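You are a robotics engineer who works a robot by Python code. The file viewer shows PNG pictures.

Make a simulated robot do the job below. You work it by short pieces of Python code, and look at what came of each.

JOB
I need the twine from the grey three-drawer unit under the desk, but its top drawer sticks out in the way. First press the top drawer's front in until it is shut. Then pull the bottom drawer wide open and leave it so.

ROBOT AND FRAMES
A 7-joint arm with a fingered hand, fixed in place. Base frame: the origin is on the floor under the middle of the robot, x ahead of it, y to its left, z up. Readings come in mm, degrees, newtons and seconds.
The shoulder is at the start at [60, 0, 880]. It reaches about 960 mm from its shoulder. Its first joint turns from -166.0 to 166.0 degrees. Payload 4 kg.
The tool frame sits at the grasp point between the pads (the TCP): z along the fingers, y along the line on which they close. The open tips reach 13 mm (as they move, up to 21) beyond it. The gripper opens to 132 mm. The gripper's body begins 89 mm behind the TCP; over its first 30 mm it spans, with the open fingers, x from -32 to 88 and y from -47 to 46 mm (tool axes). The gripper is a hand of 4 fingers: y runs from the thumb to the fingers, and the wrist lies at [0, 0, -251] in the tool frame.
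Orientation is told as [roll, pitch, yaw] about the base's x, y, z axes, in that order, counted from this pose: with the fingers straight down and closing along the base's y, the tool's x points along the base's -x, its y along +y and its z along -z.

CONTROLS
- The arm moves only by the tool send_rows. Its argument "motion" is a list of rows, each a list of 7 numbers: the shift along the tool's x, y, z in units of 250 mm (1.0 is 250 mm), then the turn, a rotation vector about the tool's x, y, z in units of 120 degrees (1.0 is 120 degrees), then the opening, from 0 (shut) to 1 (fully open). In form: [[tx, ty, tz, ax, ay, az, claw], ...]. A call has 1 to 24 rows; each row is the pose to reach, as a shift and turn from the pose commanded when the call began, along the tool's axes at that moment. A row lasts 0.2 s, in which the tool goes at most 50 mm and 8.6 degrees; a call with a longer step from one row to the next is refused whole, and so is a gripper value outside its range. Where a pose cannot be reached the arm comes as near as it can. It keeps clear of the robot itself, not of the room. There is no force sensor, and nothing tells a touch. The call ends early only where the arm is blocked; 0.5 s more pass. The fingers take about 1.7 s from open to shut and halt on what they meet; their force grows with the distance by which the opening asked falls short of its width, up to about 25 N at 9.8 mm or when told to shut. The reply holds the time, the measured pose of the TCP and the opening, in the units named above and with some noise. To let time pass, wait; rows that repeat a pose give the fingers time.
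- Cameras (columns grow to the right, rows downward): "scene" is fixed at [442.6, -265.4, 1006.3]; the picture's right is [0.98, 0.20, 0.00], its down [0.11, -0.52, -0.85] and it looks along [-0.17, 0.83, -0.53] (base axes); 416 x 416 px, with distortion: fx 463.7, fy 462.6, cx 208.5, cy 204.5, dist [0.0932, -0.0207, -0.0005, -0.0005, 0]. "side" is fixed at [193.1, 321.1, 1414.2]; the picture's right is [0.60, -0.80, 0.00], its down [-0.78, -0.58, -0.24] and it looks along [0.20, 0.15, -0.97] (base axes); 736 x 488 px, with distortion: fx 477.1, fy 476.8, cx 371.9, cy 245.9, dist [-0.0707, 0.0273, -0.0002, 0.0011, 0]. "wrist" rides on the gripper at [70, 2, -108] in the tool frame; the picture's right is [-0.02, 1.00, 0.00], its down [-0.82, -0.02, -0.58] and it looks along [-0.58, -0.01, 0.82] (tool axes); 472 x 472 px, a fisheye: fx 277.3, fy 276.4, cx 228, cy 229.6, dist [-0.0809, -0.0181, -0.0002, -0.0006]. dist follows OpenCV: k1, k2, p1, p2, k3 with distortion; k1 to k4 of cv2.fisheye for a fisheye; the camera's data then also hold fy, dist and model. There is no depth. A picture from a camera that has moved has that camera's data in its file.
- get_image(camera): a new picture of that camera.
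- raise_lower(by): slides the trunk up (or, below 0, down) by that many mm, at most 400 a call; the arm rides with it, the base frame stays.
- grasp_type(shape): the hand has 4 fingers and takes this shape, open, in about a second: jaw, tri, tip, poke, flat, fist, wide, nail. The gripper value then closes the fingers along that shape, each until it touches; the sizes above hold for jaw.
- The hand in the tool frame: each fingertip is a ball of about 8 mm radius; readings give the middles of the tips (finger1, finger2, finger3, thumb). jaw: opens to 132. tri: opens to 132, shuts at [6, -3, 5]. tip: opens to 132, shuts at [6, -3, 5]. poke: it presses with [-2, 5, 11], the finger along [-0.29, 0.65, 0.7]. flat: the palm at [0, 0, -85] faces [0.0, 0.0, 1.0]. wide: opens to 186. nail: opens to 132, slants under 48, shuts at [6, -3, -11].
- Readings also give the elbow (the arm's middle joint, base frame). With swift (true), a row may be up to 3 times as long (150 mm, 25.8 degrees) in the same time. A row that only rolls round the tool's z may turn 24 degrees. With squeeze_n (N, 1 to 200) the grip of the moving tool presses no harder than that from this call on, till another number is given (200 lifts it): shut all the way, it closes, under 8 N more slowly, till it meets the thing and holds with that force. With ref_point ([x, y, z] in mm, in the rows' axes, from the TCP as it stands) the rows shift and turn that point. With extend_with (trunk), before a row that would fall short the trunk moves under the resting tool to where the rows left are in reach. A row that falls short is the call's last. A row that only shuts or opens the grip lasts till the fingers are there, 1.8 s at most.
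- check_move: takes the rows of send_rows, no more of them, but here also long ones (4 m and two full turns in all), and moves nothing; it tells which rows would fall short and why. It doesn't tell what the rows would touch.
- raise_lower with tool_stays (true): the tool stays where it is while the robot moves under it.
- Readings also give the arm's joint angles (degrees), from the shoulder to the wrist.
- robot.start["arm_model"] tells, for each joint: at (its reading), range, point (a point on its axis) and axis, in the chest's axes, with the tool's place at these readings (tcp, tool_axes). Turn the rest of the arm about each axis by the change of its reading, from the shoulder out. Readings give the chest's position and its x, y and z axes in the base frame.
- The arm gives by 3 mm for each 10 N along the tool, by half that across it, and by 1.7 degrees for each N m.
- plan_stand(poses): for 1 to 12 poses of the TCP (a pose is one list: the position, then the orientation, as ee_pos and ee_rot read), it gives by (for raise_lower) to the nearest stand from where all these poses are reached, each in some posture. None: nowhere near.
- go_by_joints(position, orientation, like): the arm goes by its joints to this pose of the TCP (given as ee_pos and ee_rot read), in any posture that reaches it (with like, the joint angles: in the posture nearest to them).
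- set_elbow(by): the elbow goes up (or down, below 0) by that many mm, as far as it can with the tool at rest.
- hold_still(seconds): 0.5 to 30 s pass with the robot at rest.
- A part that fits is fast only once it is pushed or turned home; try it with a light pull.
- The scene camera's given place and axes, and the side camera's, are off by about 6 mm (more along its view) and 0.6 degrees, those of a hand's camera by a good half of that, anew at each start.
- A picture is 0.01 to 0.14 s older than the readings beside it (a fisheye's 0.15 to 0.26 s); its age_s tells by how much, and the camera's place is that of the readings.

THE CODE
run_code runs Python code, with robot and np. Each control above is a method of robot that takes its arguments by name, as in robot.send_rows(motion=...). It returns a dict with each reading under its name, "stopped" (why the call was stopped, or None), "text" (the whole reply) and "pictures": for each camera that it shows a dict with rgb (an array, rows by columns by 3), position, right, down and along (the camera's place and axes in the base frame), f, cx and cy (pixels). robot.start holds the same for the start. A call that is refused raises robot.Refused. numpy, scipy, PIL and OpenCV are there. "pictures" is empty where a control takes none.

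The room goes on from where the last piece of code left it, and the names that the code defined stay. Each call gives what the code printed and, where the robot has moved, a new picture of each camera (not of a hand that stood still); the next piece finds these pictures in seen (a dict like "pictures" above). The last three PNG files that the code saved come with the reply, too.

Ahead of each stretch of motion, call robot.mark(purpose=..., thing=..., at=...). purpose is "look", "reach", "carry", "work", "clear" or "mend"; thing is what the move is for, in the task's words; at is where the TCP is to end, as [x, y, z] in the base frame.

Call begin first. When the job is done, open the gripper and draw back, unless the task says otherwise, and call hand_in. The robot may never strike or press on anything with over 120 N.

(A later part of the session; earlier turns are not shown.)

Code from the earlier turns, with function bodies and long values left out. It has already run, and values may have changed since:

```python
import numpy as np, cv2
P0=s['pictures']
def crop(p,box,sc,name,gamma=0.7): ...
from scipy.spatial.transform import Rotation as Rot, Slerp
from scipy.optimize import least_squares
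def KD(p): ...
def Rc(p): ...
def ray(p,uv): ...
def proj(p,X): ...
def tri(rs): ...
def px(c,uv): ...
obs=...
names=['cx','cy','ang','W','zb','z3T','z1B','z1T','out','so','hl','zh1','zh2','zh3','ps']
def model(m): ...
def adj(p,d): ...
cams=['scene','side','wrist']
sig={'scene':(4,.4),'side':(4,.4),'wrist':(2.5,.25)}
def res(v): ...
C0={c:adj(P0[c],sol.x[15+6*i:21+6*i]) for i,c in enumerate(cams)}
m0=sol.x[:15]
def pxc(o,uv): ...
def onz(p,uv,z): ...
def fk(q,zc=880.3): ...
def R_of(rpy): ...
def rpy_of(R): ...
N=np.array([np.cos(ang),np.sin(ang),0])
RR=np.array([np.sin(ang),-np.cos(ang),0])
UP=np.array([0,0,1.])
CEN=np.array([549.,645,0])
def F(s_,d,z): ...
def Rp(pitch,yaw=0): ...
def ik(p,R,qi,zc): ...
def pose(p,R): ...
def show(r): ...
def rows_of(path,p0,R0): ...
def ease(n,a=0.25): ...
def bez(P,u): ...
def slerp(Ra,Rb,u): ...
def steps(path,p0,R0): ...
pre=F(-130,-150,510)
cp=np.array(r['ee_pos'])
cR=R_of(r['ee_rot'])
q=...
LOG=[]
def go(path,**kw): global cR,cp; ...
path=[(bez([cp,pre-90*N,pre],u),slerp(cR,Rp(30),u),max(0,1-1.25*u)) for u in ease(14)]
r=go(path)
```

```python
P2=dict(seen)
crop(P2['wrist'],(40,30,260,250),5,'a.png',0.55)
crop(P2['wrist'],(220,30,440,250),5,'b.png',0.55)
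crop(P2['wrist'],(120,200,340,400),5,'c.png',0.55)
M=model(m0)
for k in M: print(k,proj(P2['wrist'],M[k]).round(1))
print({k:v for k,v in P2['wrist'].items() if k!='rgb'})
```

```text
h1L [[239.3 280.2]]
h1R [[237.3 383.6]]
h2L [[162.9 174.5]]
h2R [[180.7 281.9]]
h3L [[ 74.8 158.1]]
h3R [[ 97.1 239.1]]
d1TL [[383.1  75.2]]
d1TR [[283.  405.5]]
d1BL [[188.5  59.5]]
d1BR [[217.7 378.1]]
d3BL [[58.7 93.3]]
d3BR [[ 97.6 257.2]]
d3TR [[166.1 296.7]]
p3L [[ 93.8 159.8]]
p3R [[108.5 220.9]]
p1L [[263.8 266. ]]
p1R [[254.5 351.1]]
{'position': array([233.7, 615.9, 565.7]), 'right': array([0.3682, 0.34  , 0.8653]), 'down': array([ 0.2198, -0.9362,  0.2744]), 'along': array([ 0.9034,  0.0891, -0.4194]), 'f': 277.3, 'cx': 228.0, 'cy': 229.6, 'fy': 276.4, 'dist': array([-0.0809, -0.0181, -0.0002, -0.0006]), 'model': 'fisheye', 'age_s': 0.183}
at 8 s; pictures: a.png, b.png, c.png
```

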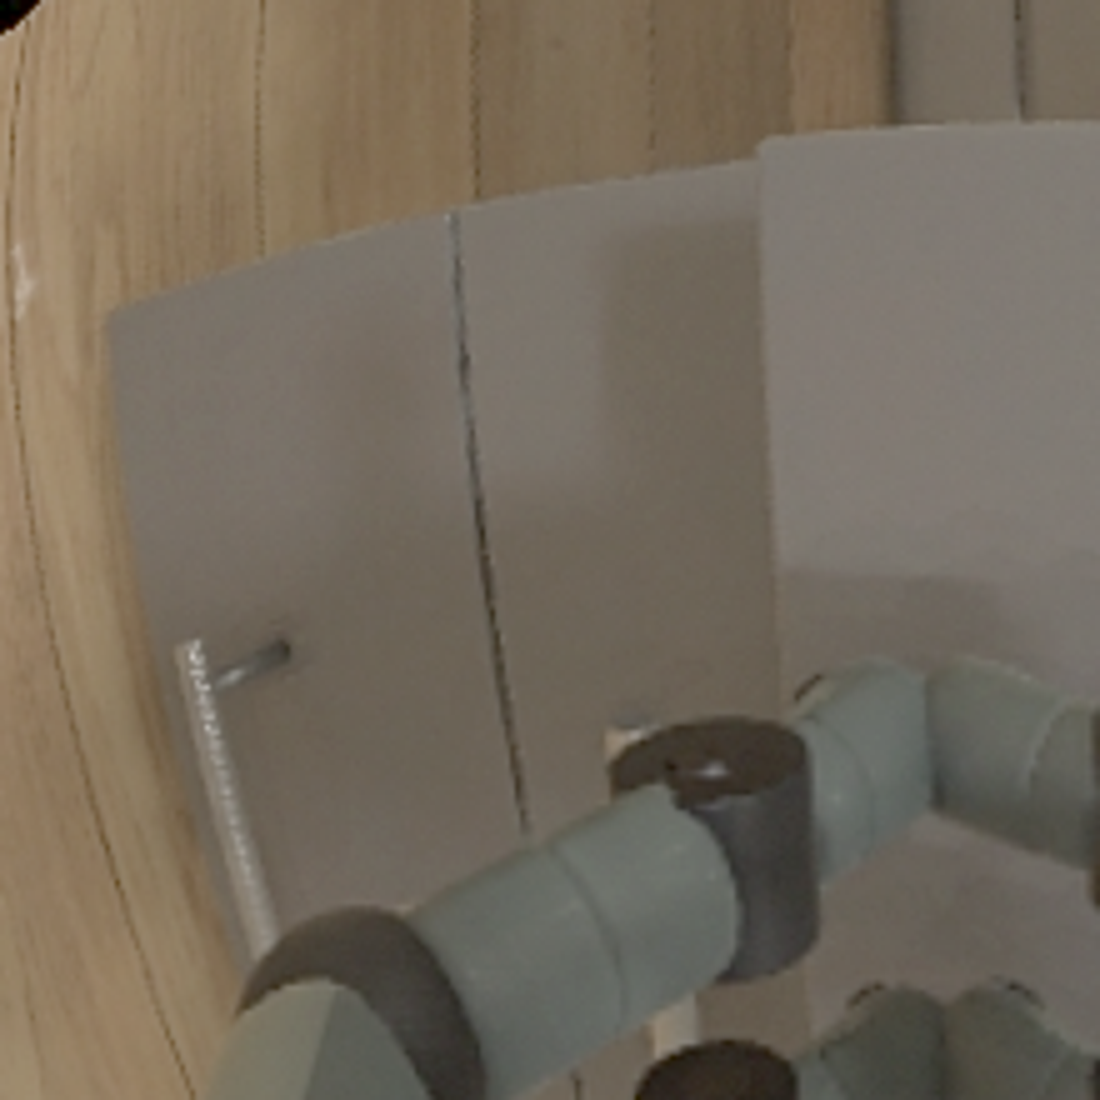

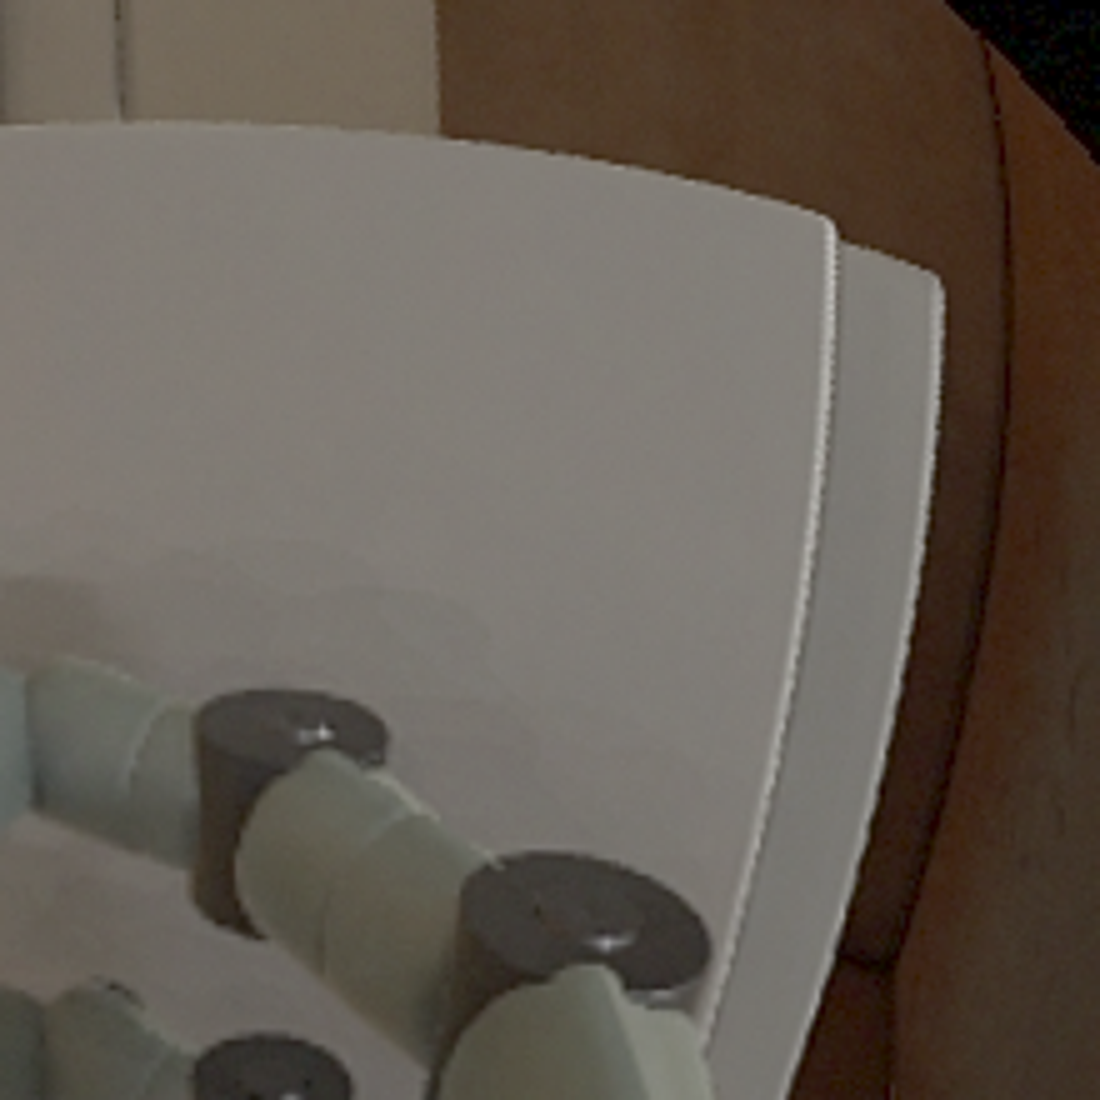

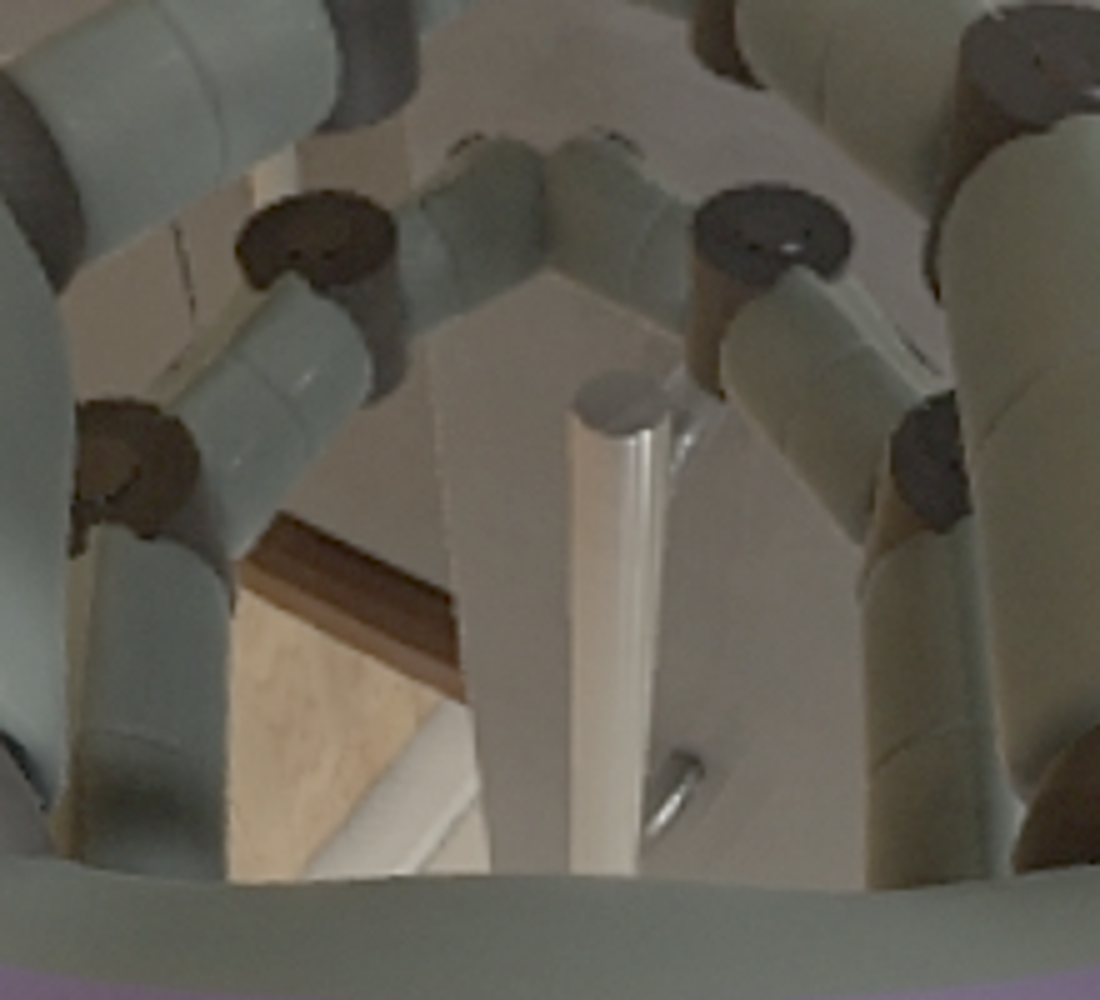

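```python
OB=[]  # (picture, kind, key, uv)
for k,o in obs.items():
    for c,uv in o.items(): OB.append((P0[c],c,k,px(c,uv)))
A=(40,30,5);B=(220,30,5);Cc=(120,200,5)
for k,o,uv in [('d3BL',A,(106,314)),('d3TL',A,(452,212)),('d1BL',A,(758,142)),('h3L',A,(188,645)),('p3L',A,(283,652)),('h2L',A,(632,724)),('d1TL',B,(830,216)),('topL',B,(940,278)),('h1L',Cc,(620,403)),('p1R',Cc,(686,765))]:
    OB.append((P2['wrist'],'wrist',k,pxc(o,uv)))
OB.append((P0['scene'],'scene','d3TL',px('scene',(229,564))))
def model2(m):
    M=model(m[:15]); cx,cy,a,W=m[:4]; a=np.radians(a); n=np.array([np.cos(a),np.sin(a),0]); r=np.array([np.sin(a),-np.cos(a),0])
    G=lambda s_,d,z: np.array([cx,cy,z])+s_*r+d*n
    M['d3TL']=G(-W/2,0,m[5]); M['topL']=G(-W/2+m[17],m[16],m[15]); return M
def adjc(p,d):
    q=dict(p); R=Rc(p); Rn=Rot.from_rotvec(np.radians(d[3:])).as_matrix()@R
    q['position']=p['position']+R.T@d[:3]; q['right'],q['down'],q['along']=Rn; return q
def fit(OB,extra=None):
    wp=[]
    for p,c,k,uv in OB:
        if c=='wrist' and not any(p is w for w in wp): wp.append(p)
    def cam(v,p,c):
        i=cams.index(c); q=adjc(p,v[18+6*i:24+6*i])
        if c=='wrist':
            j=[p is w for w in wp].index(True); q=adjc(q,v[36+6*j:42+6*j])
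        return q
    def res(v):
        M=model2(v[:18]); out=[]
        for p,c,k,uv in OB:
            Xk=M[k] if isinstance(k,str) else k
            out+=list((proj(cam(v,p,c),Xk)[0]-uv)/0.6)
        for i,c in enumerate(cams):
            d=v[18+6*i:24+6*i]; out+=list(d[:3]/sig[c][0])+list(d[3:]/sig[c][1])
        for j in range(len(wp)):
            d=v[36+6*j:42+6*j]; out+=list(d[:3]/0.6)+list(d[3:]/0.12)
        out+=[v[16]/5,v[17]/4]
        return np.array(out)
    so=least_squares(res,np.r_[m0,590,0,0,np.zeros(18+6*len(wp))],loss='soft_l1')
    sd=np.sqrt(np.diag(np.linalg.inv(so.jac.T@so.jac)))
    print(', '.join(f'{k} {v:.1f}+-{e:.1f}' for k,v,e in zip(names+['ztop','dtop','stop'],so.x,sd)))
    print(so.x[18:].reshape(-1,6).round(2),np.sqrt(np.mean(so.fun**2)))
    c=np.r_[so.x[:2],0]-CEN; print('centre s,d',c@RR,c@N)
    return so,cam
so,camf=fit(OB)
# finger outline in tool frame
Rt=R_of(r['ee_rot']); pt=np.array(r['ee_pos']); W2=camf(so.x,P2['wrist'],'wrist')
def intool(uv,x):
    o,d=ray(W2,uv); o=Rt.T@(o-pt); d=Rt.T@d; return (o+d*(x-o[0])/d[0]).round(1)
for nm,o,uv,x in [('dist-',A,(712,760),27),('dist+',B,(295,725),27),('mid+',B,(590,920),28),('far dist-',Cc,(317,240),-9),('far dist+',Cc,(772,238),-9),('far mid-',Cc,(125,465),-8),('tipmeet',A,(930,740),18),('tipmeet far',Cc,(545,205),-18)]:
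    print(nm,intool(pxc(o,uv),x))
```

```text
cx 547.2+-2.8, cy 642.2+-2.4, ang 44.8+-0.2, W 417.2+-2.7, zb 43.8+-5.9, z3T 277.4+-4.0, z1B 458.6+-2.8, z1T 572.9+-2.3, out 100.4+-1.3, so 38.2+-0.7, hl 168.1+-1.3, zh1 514.8+-2.4, zh2 366.1+-3.3, zh3 156.4+-4.7, ps 129.4+-1.3, ztop 598.8+-2.4, dtop 3.3+-2.2, stop -1.2+-0.7
[[-1.04  1.34  6.36 -0.38 -0.14 -0.18]
 [ 3.96  1.57 -9.01  0.1  -0.55 -0.14]
 [ 1.22  1.48  0.29 -0.01  0.21  0.  ]
 [ 0.1   0.01 -0.03  0.09 -0.05  0.  ]
 [-0.04  0.06  0.04 -0.09  0.11 -0.  ]] 0.9943698366812889
centre s,d 0.658440429030129 -3.266940230754041
dist- [ 27.  -15.9 -18.6]
dist+ [ 27.   19.5 -14.1]
mid+ [ 28.   32.8 -43.5]
far dist- [ -9.  -20.7 -11.6]
far dist+ [ -9.   20.2 -12.5]
far mid- [ -8.  -32.2 -40.5]
tipmeet [18.  -0.8  3.4]
tipmeet far [-18.   -0.4   4.8]
at 8 s; pictures: none, as the robot has not moved
```

```python
cR=Rot.from_euler('z',0.3,degrees=True).as_matrix()@cR; cp=np.array(r['ee_pos'])
ds=[-141,-131,-124,-119.5,-115.5,-110,-103,-94,-84,-74,-64,-54,-45,-37,-30,-25,-21,-18.5,-16.5]
path=[(F(-132.7,d,511.2),cR,0) for d in ds]
robot.mark(purpose='work',thing="top drawer's front",at=[float(v) for v in path[-1][0]])
r=go(path)
```

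```text
t 12.1 stopped None pos [442.4 725.6 509.8] s,d,z -132.4 -18.4 509.8 rot [59.9, -0.2, -44.7] w 0.1
  q [-87.3, 57.5, -37.3, 69.5, 1.3, 4.8, 34.6] elbow [99.0, 327.5, 754.8] chest [0.3, -0.1, 580.3] tips [[18.2, 3.7, 4.5], [-17.6, 4.0, 5.4], [-17.9, -5.0, 5.3], [17.8, -6.6, 5.2]]
at 12 s; pictures: scene, wrist, side
```

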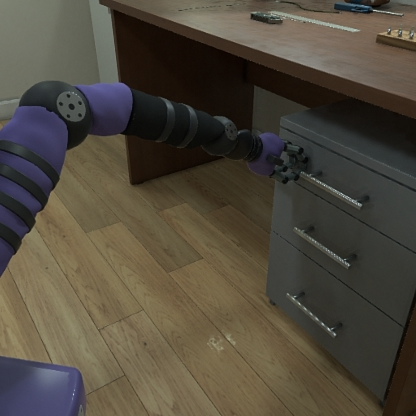

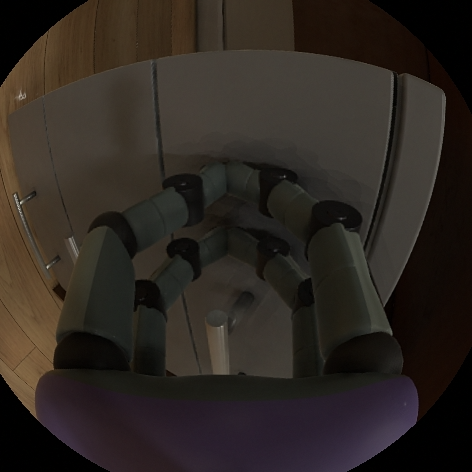

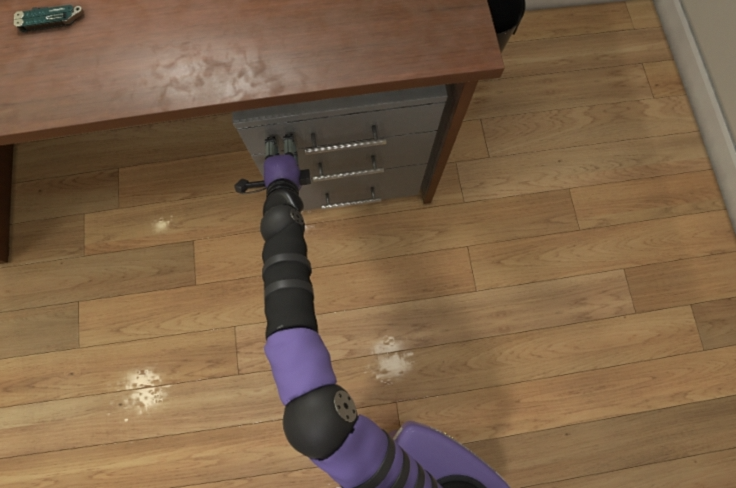

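```python
P3=dict(seen)
crop(P3['wrist'],(0,30,240,300),4,'a.png',0.5)
crop(P3['wrist'],(240,30,472,300),4,'b.png',0.5)
crop(P3['side'],(220,70,480,230),5,'c.png')
M=model2(so.x[:18]); m_=so.x[:18].copy(); m_[8]=0; Ms=model2(m_)
W3=adjc(P3['wrist'],so.x[30:36])
for k in Ms: print(k,proj(W3,Ms[k]).round(1))
```

```text
h1L [[218.1 316. ]]
h1R [[226.4 405.2]]
h2L [[ 70.6 234.9]]
h2R [[123.7 343.2]]
h3L [[ 15.1 193.9]]
h3R [[ 50.1 277.8]]
d1TL [[391.5  70.7]]
d1TR [[276.1 421.3]]
d1BL [[158.5  58.9]]
d1BR [[209.5 392.7]]
d3BL [[  8.3 116. ]]
d3BR [[ 63.1 287.7]]
d3TR [[125.4 340.6]]
p3L [[ 36.2 193.1]]
p3R [[ 60.6 257.9]]
p1L [[250.1 293.4]]
p1R [[244.7 372.9]]
d3TL [[43.8 95.9]]
topL [[443.1  90.4]]
at 12 s; pictures: a.png, b.png, c.png
```

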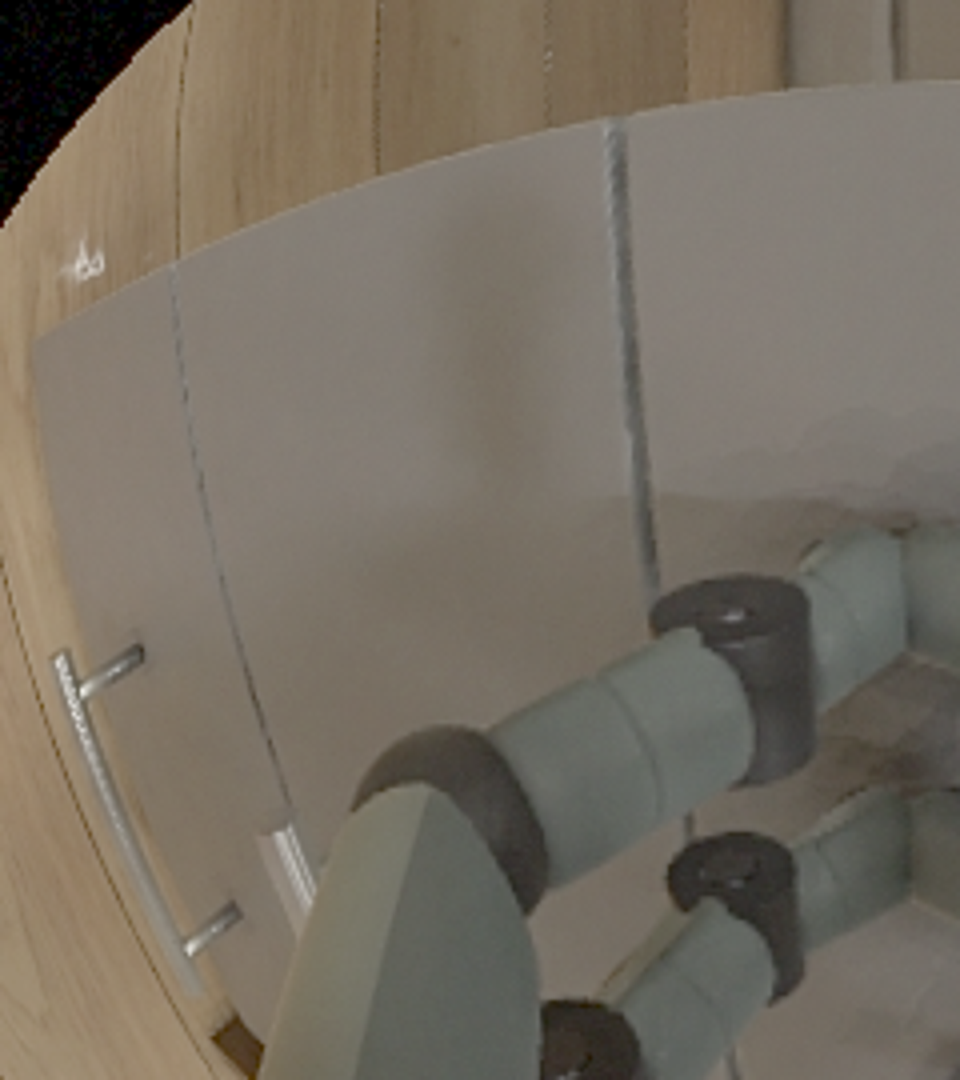

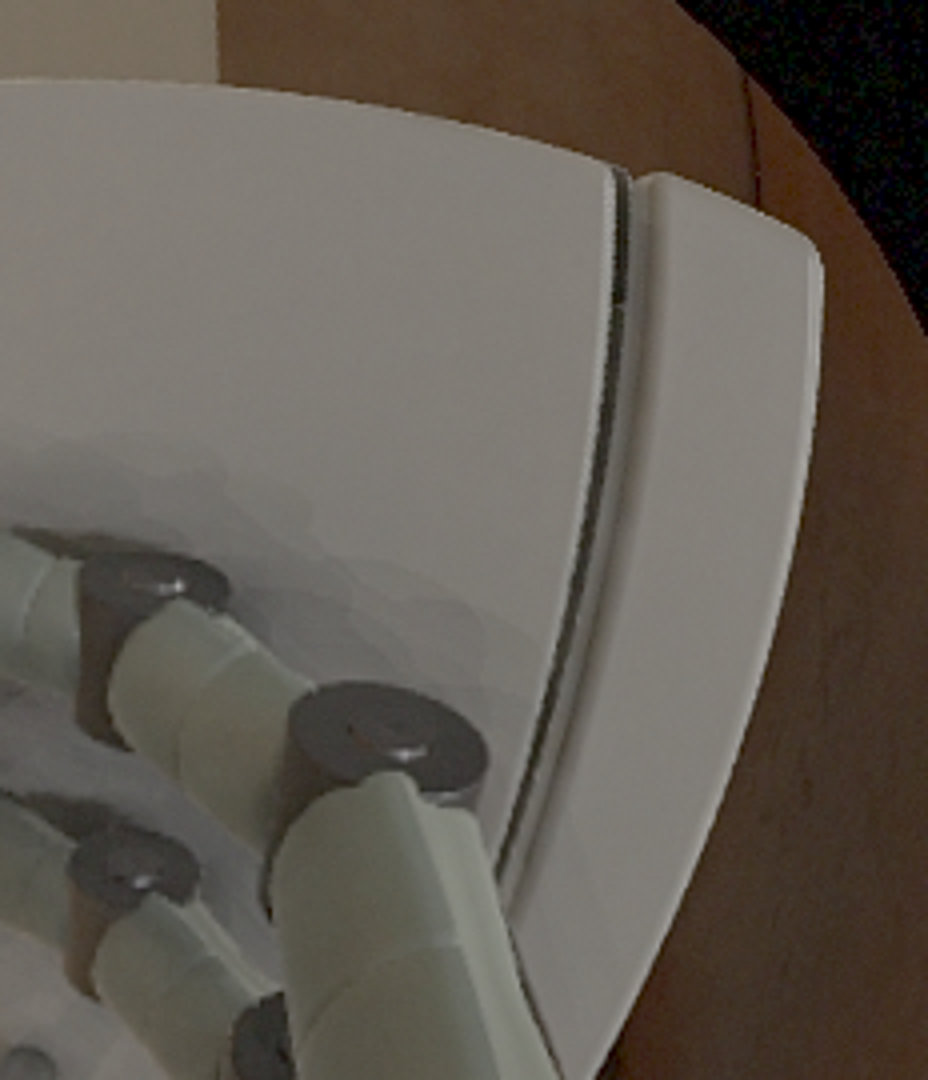

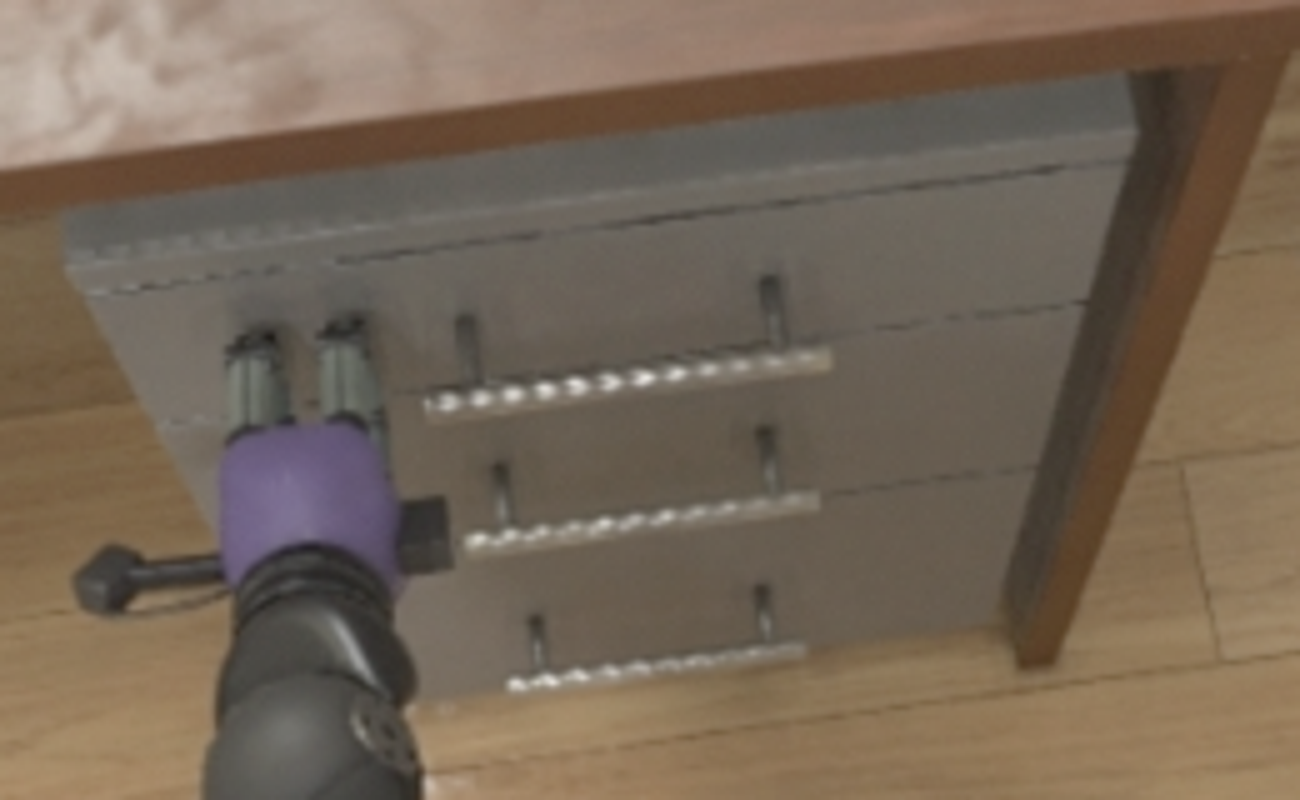

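```python
_m2=model2
def model2(m):
    M=_m2(m); mm=np.array(m).copy(); mm[8]=0
    for k,v in _m2(mm).items(): M['s_'+k]=v
    return M
A=(0,30,4);B=(240,30,4)
for k,o,uv in [('d3BL',A,(32,343)),('d3TL',A,(173,265)),('h3L',A,(62,655)),('p3L',A,(140,653)),('p3R',A,(236,910)),('h3R',A,(192,990)),('h2L',A,(278,826)),('topL',B,(815,245)),('s_d1TL',B,(608,168)),('s_d1BL',A,(626,118))]:
    OB.append((P3['wrist'],'wrist',k,pxc(o,uv)))
for k,uv in [('h2L',(466,543)),('h2R',(819,498)),('s_h1L',(427,408)),('s_h1R',(831,357)),('p3L',(536,622)),('p3R',(764,590)),('s_p1L',(466,321)),('s_p1R',(769,282)),('d3TR',(1036,467))]:
    OB.append((P3['side'],'side',k,px('side',uv)))
so,camf=fit(OB)
M=model2(so.x[:18]); H=(M['h3L']+M['h3R'])/2; print('bar',H,(H-CEN)@RR,(H-CEN)@N)
a_=so.x[2]
Rg=Rp(45,a_-45); 
preg=H-55*Rg[:,2]
n=16
P=[cp,cp-110*N+0*UP,preg-60*N+110*UP,preg]
path=[(bez(P,u),slerp(cR,Rg,u),0.27*min(1,max(0,(u-0.1)/0.5))) for u in ease(n)]
print(steps(path,cp,cR))
for p,R,g in path: print(round((p-CEN)@RR),round((p-CEN)@N),round(p[2]),round(g,2))
ext=[(H,Rg,.27)]+[(H-d*N,Rp(45+15*d/400,a_-45),0) for d in (100,200,300,350,400)]
print(robot.check_move(motion=rows_of(path+ext,cp,cR))['text'])
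```

```text
cx 545.6+-2.3, cy 641.5+-1.9, ang 44.8+-0.2, W 415.9+-2.2, zb 43.7+-4.8, z3T 277.5+-3.3, z1B 458.1+-2.4, z1T 572.1+-2.0, out 99.6+-0.7, so 37.8+-0.5, hl 167.5+-1.1, zh1 514.2+-2.2, zh2 366.2+-2.8, zh3 155.6+-3.8, ps 128.5+-1.0, ztop 597.7+-2.1, dtop 3.7+-1.6, stop -1.4+-0.4
[[-1.05  0.04  9.13 -0.29 -0.11 -0.26]
 [ 3.22  1.28 -5.71  0.15 -0.56 -0.13]
 [ 0.82  1.17  0.63 -0.01  0.17  0.14]
 [ 0.06  0.01  0.03  0.06 -0.01 -0.02]
 [-0.09  0.27 -0.12 -0.09  0.24 -0.03]
 [ 0.08 -0.21  0.13  0.01 -0.07  0.09]] 0.9294676387066951
centre s,d 0.09427668356919958 -4.916968300066857
bar [518.72508839 614.8100589  155.55874802] -0.060083225705265315 -42.755107371030356
(np.float64(35.0), np.float64(1.1))
-133 -23 511 0.0
-131 -36 509 0.0
-127 -52 503 0.01
-120 -70 490 0.05
-109 -86 472 0.09
-96 -98 449 0.13
-81 -107 423 0.17
-66 -113 394 0.22
-51 -116 363 0.26
-37 -116 331 0.27
-24 -113 299 0.27
-13 -108 267 0.27
-5 -100 238 0.27
-2 -92 216 0.27
0 -85 201 0.27
0 -82 194 0.27
every row is in reach
fingertips at the last pose, as now bent (base frame): [[229.0, 349.0, 153.0], [254.0, 323.0, 153.0], [248.0, 318.0, 148.0], [222.0, 343.0, 148.0]]
at 12 s; pictures: scene, wrist, side
```

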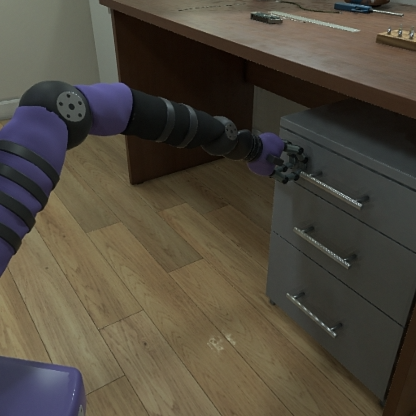

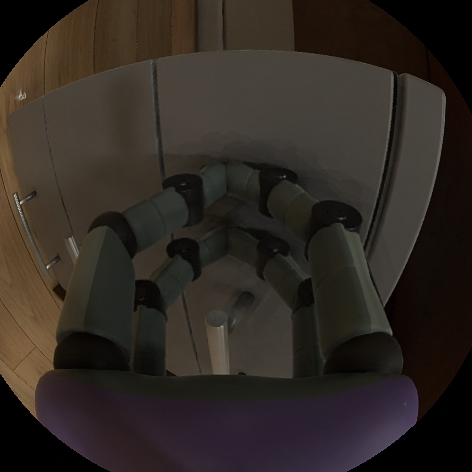

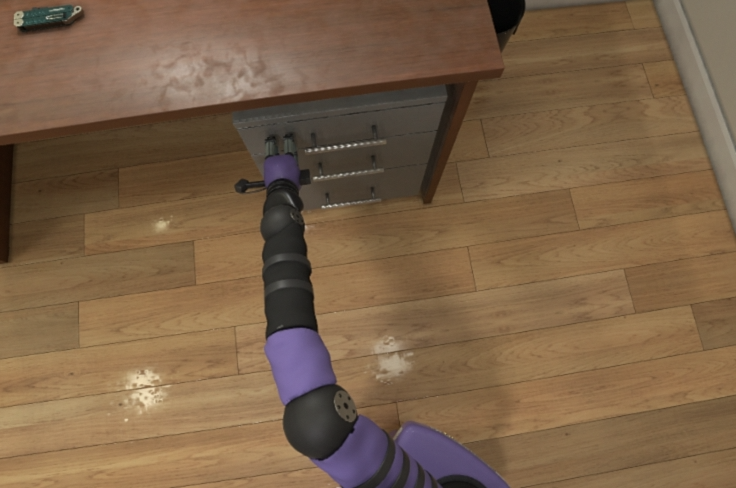

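```python
path=[(bez(P,u),slerp(cR,Rg,u),0.27*min(1,max(0,(u-0.1)/0.5))) for u in ease(14)]
print(steps(path,cp,cR))
robot.mark(purpose='reach',thing="bottom drawer's handle",at=[float(v) for v in H])
r=go(path)
```

```text
(np.float64(40.0), np.float64(1.3))
t 15.4 stopped None pos [493.4 586.3 191.9] s,d,z 2.2 -80.8 191.9 rot [45.3, -0.1, -45.2] w 36.0
  q [-69.7, 76.7, -21.1, 77.9, -4.5, -15.7, 32.5] elbow [196.0, 339.9, 627.6] chest [0.5, 0.0, 580.3] tips [[18.4, 25.8, 4.8], [-17.6, 25.7, 5.8], [-18.0, -25.7, 4.6], [17.9, -25.6, 5.2]]
at 15 s; pictures: scene, wrist, side
```

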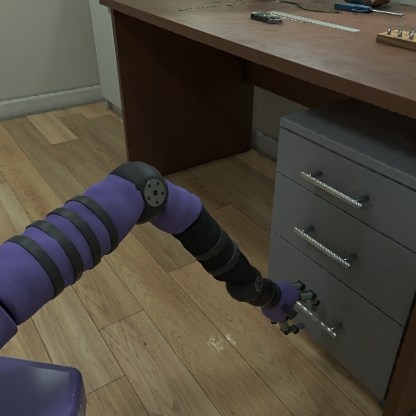

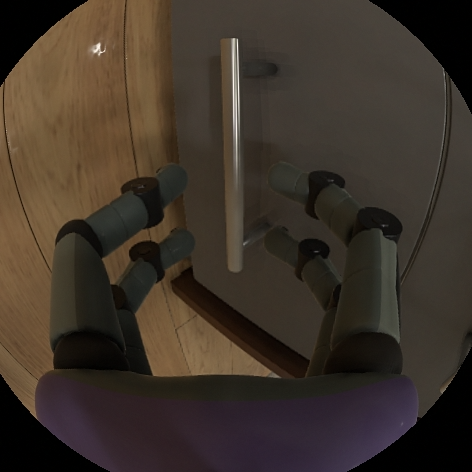

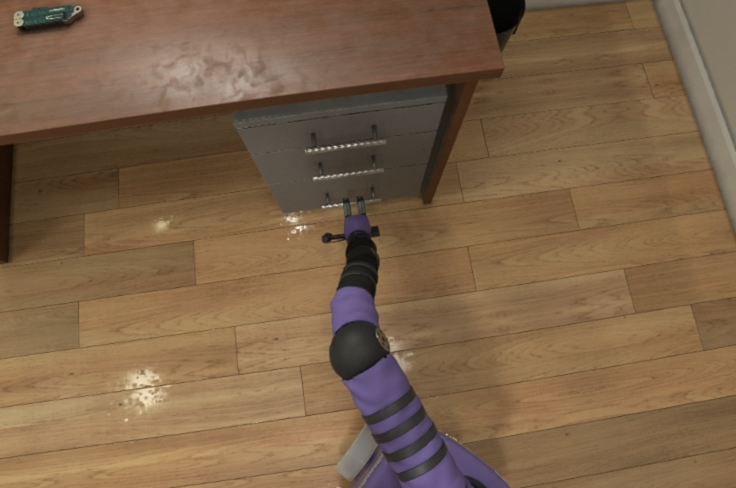

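```python
P4=dict(seen)
crop(P4['wrist'],(160,20,340,160),6,'a.png',0.55)
crop(P4['wrist'],(160,150,340,310),6,'b.png',0.55)
W4=adjc(P4['wrist'],so.x[30:36])
for k in ('h3L','h3R','p3L','p3R','d3BR','d3TR'): print(k,proj(W4,M[k]).round(1))
```

```text
h3L [[228.2  38.4]]
h3R [[233.5 266.7]]
p3L [[269.3  67.8]]
p3R [[264.9 226.6]]
d3BR [[195.5 280.3]]
d3TR [[338.7 378.6]]
at 15 s; pictures: a.png, b.png
```

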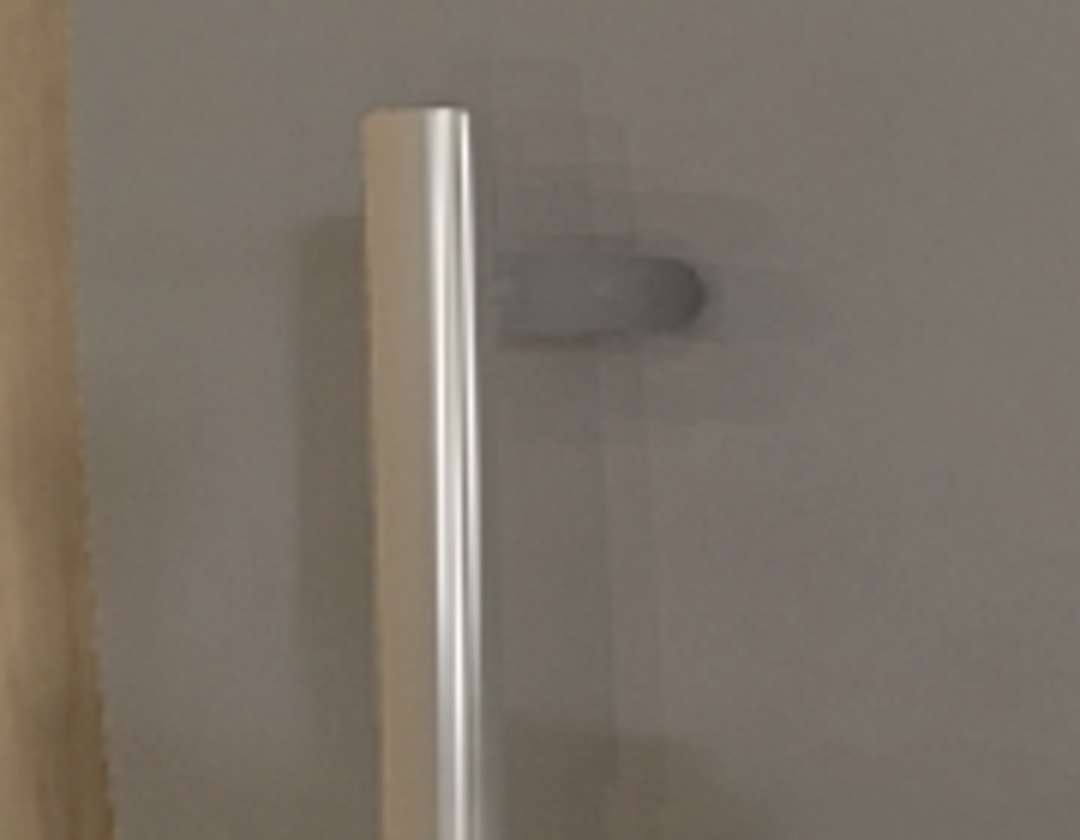

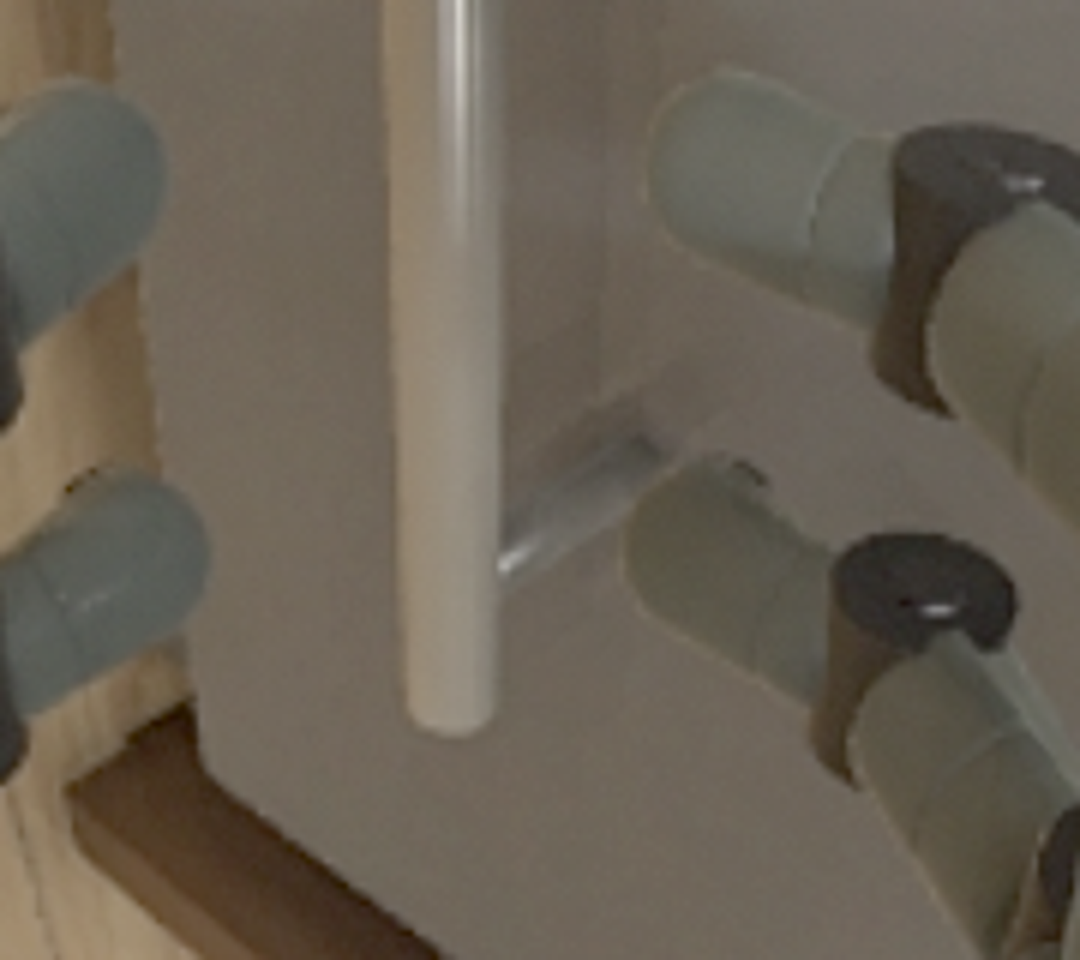

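```python
A=(160,20,6);B=(160,150,6)
for k,o,uv in [('h3L',A,(415,112)),('p3L',A,(675,293)),('h3R',B,(450,710)),('p3R',B,(640,463)),('d3BR',B,(203,772))]:
    OB.append((P4['wrist'],'wrist',k,pxc(o,uv)))
so,camf=fit(OB)
M=model2(so.x[:18]); H=(M['h3L']+M['h3R'])/2; print('bar',H,(H-CEN)@RR,(H-CEN)@N)
Rt=R_of(r['ee_rot']); pt=np.array(r['ee_pos'])
for k in ('h3L','h3R'): print(k,(Rt.T@(M[k]-pt)).round(1))
print('mid',(Rt.T@(H-pt)).round(1))
W4=camf(so.x,P4['wrist'],'wrist')
for t in r['fingertips']: print((proj(W4,pt+Rt@np.array(t))[0]-[160,150])*6+2.5)
```

```text
cx 545.7+-2.2, cy 641.4+-1.9, ang 44.8+-0.2, W 415.3+-1.4, zb 39.9+-2.8, z3T 277.0+-2.3, z1B 457.7+-1.9, z1T 571.8+-1.8, out 99.5+-0.6, so 38.3+-0.5, hl 167.4+-0.9, zh1 514.3+-1.8, zh2 366.5+-2.0, zh3 156.5+-2.3, ps 128.0+-0.8, ztop 597.5+-1.9, dtop 3.7+-1.6, stop -1.5+-0.4
[[-1.47 -0.32  9.62 -0.28 -0.14 -0.33]
 [ 2.88  0.78 -4.71  0.18 -0.58 -0.15]
 [ 0.63  1.34  0.86 -0.01  0.18  0.2 ]
 [ 0.06  0.03  0.02  0.05 -0.02 -0.02]
 [-0.04  0.44 -0.08 -0.1   0.22 -0.02]
 [ 0.1  -0.12  0.16  0.02 -0.07  0.07]
 [-0.08 -0.21 -0.05  0.01  0.01  0.01]] 0.9189608982569767
centre s,d 0.20120846403791792 -4.925919127573393
bar [518.44536334 614.39485609 156.45555071] 0.035714016844114876 -43.24649557635802
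h3L [86.1  1.4 51.6]
h3R [-81.4   1.1  51.7]
mid [ 2.3  1.2 51.6]
[768.52476436 152.22167037]
[729.95540917 527.84869774]
[135.66395456 550.77186163]
[ 84.87830082 169.72145935]
at 15 s; pictures: none, as the robot has not moved
```

```python
a_=so.x[2]; NN=np.array([np.cos(np.radians(a_)),np.sin(np.radians(a_)),0])
cp=np.array(r['ee_pos']); cR=R_of(r['ee_rot'])
G=cp+cR@np.array([2.0,2.2,55.0])
path=[(cp+(G-cp)*u,cR,0.27) for u in (0.2,0.48,0.74,0.91,1.0,1.0)]+[(G,cR,0.0)]
robot.mark(purpose='reach',thing="bottom drawer's handle",at=[float(v) for v in G])
r=go(path,squeeze_n=20)
```

```text
t 18.7 stopped None pos [520.  617.7 155. ] s,d,z -1.2 -39.8 155.0 rot [45.2, -0.1, -45.2] w 0.1
  q [-65.8, 86.1, -19.6, 59.9, -4.9, -7.7, 32.3] elbow [225.4, 333.8, 571.7] chest [0.5, 0.1, 580.3] tips [[18.1, 8.6, 4.8], [-18.0, 9.3, 6.2], [-18.5, -6.1, 6.4], [18.2, -7.9, 4.8]]
at 19 s; pictures: scene, wrist, side
```

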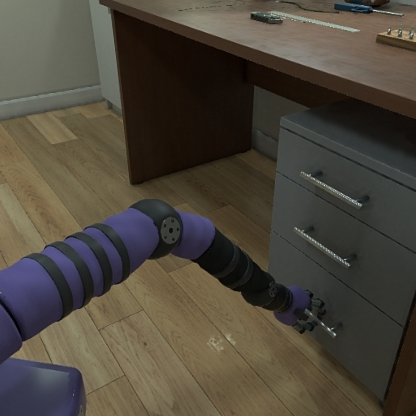

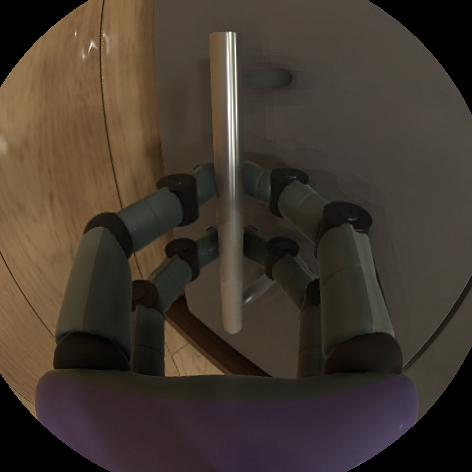

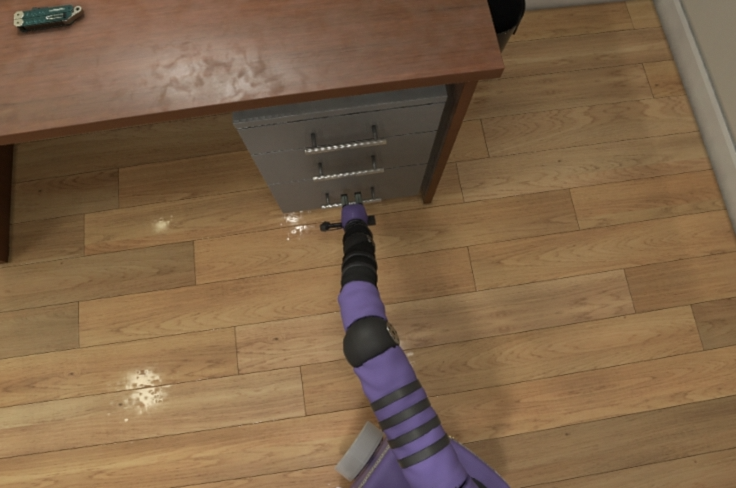

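```python
P5=dict(seen); G=cp.copy(); RG=cR.copy()
def pull(d,extra=None):
    e=15*d/400 if extra is None else extra
    R=RG@Rot.from_euler('x',e,degrees=True).as_matrix()
    bar=G+RG@np.array([0,0,-3.])-d*NN
    return (bar+R@np.array([0,0,3.]),R,0)
print(rpy_of(pull(400)[1]))
assert rpy_of(pull(400)[1])[0]<40
robot.mark(purpose='work',thing='bottom drawer',at=[float(v) for v in pull(330)[0]])
r=go([pull(d) for d in (3,8,14)])
print('lag',(np.array(r['ee_pos'])-cp)@NN)
```

```text
[ 30.3  -0.1 -45.2]
t 20.0 stopped None pos [508.8 606.6 152.4] s,d,z -1.3 -55.6 152.4 rot [44.2, -0.2, -45.3] w 0.1
  q [-66.9, 84.5, -19.9, 64.5, -4.5, -9.5, 32.2] elbow [218.0, 338.5, 581.1] chest [0.5, 0.2, 580.3] tips [[18.0, 3.1, 3.0], [-18.5, 4.3, 4.2], [-18.1, -3.8, 4.8], [19.0, -5.1, 4.8]]
lag -1.3918850020093627
at 20 s; pictures: scene, wrist, side
```

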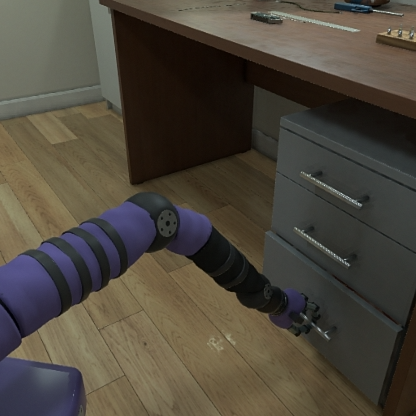

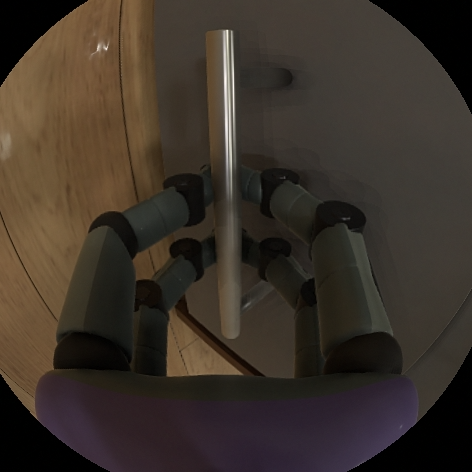

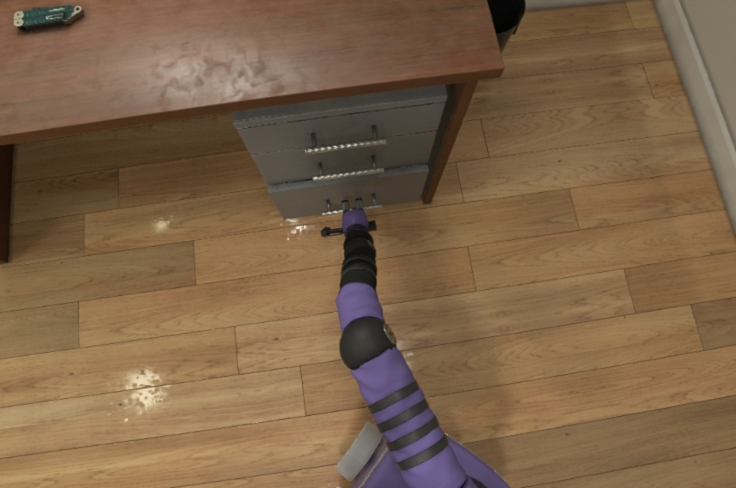

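```python
path=[pull(14+(220-14)*u) for u in ease(15,0.3)]
print(steps(path,cp,cR))
r=go(path)
print('lag',(np.array(r['ee_pos'])-cp)@NN, np.array(r['ee_pos'])-cp)
```

```text
(np.float64(17.6), np.float64(0.7))
t 23.3 stopped None pos [365.2 461.3 151.7] s,d,z -0.1 -259.9 151.7 rot [36.9, -0.1, -45.2] w 0.1
  q [-79.6, 70.9, -21.1, 110.0, -0.9, -31.7, 34.1] elbow [136.5, 352.1, 665.9] chest [1.0, 0.9, 577.3] tips [[18.0, 3.1, 3.0], [-18.8, 2.8, 3.5], [-18.2, -2.7, 5.3], [17.0, -6.4, 4.1]]
lag 0.6375002043495847 [ 0.7896641   0.10896602 -2.78947054]
at 23 s; pictures: scene, wrist, side
```

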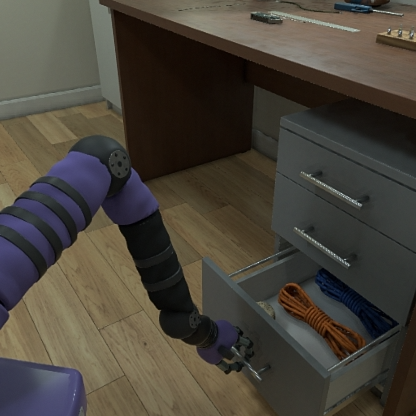

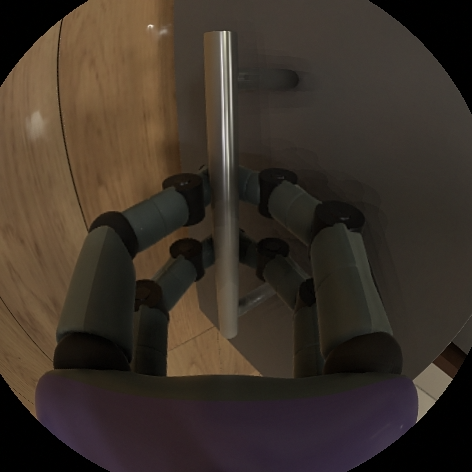

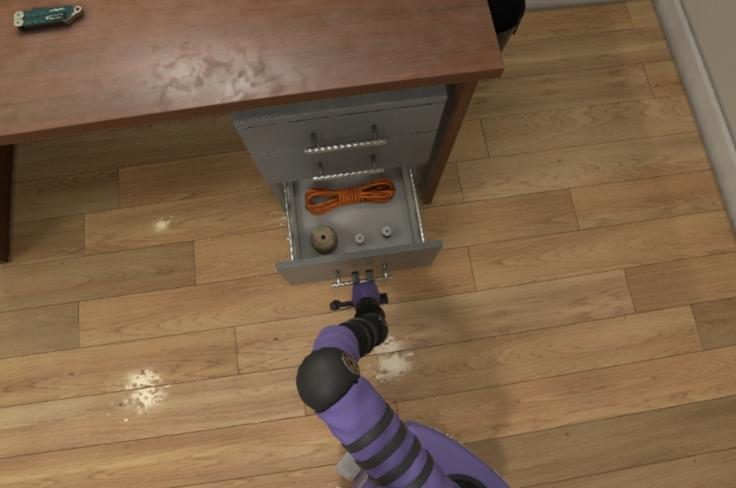

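```python
P6=dict(seen)
crop(P6['scene'],(196,216,416,416),6,'a.png',0.5)
crop(P6['side'],(260,140,460,300),6,'b.png',0.6)
print(robot.check_move(motion=rows_of([pull(d) for d in (260,300,340,380,400,420,440)],cp,cR))['text'])
```

```text
would fall short: row 7 (row 7: the arm would meet the robot's body; short by 4.0 mm and 0.0 degrees; no clear posture reaches the last pose from here; it does with the tool turned by [-11.0, 11.0, 0.0] degrees about the base axes; with extend_with the robot looks for a place from which the rows are in reach)
fingertips at the last pose, as now bent (base frame): [[197.0, 323.0, 157.0], [222.0, 298.0, 156.0], [219.0, 294.0, 152.0], [192.0, 318.0, 151.0]]
at 23 s; pictures: scene, wrist, side, a.png, b.png
```

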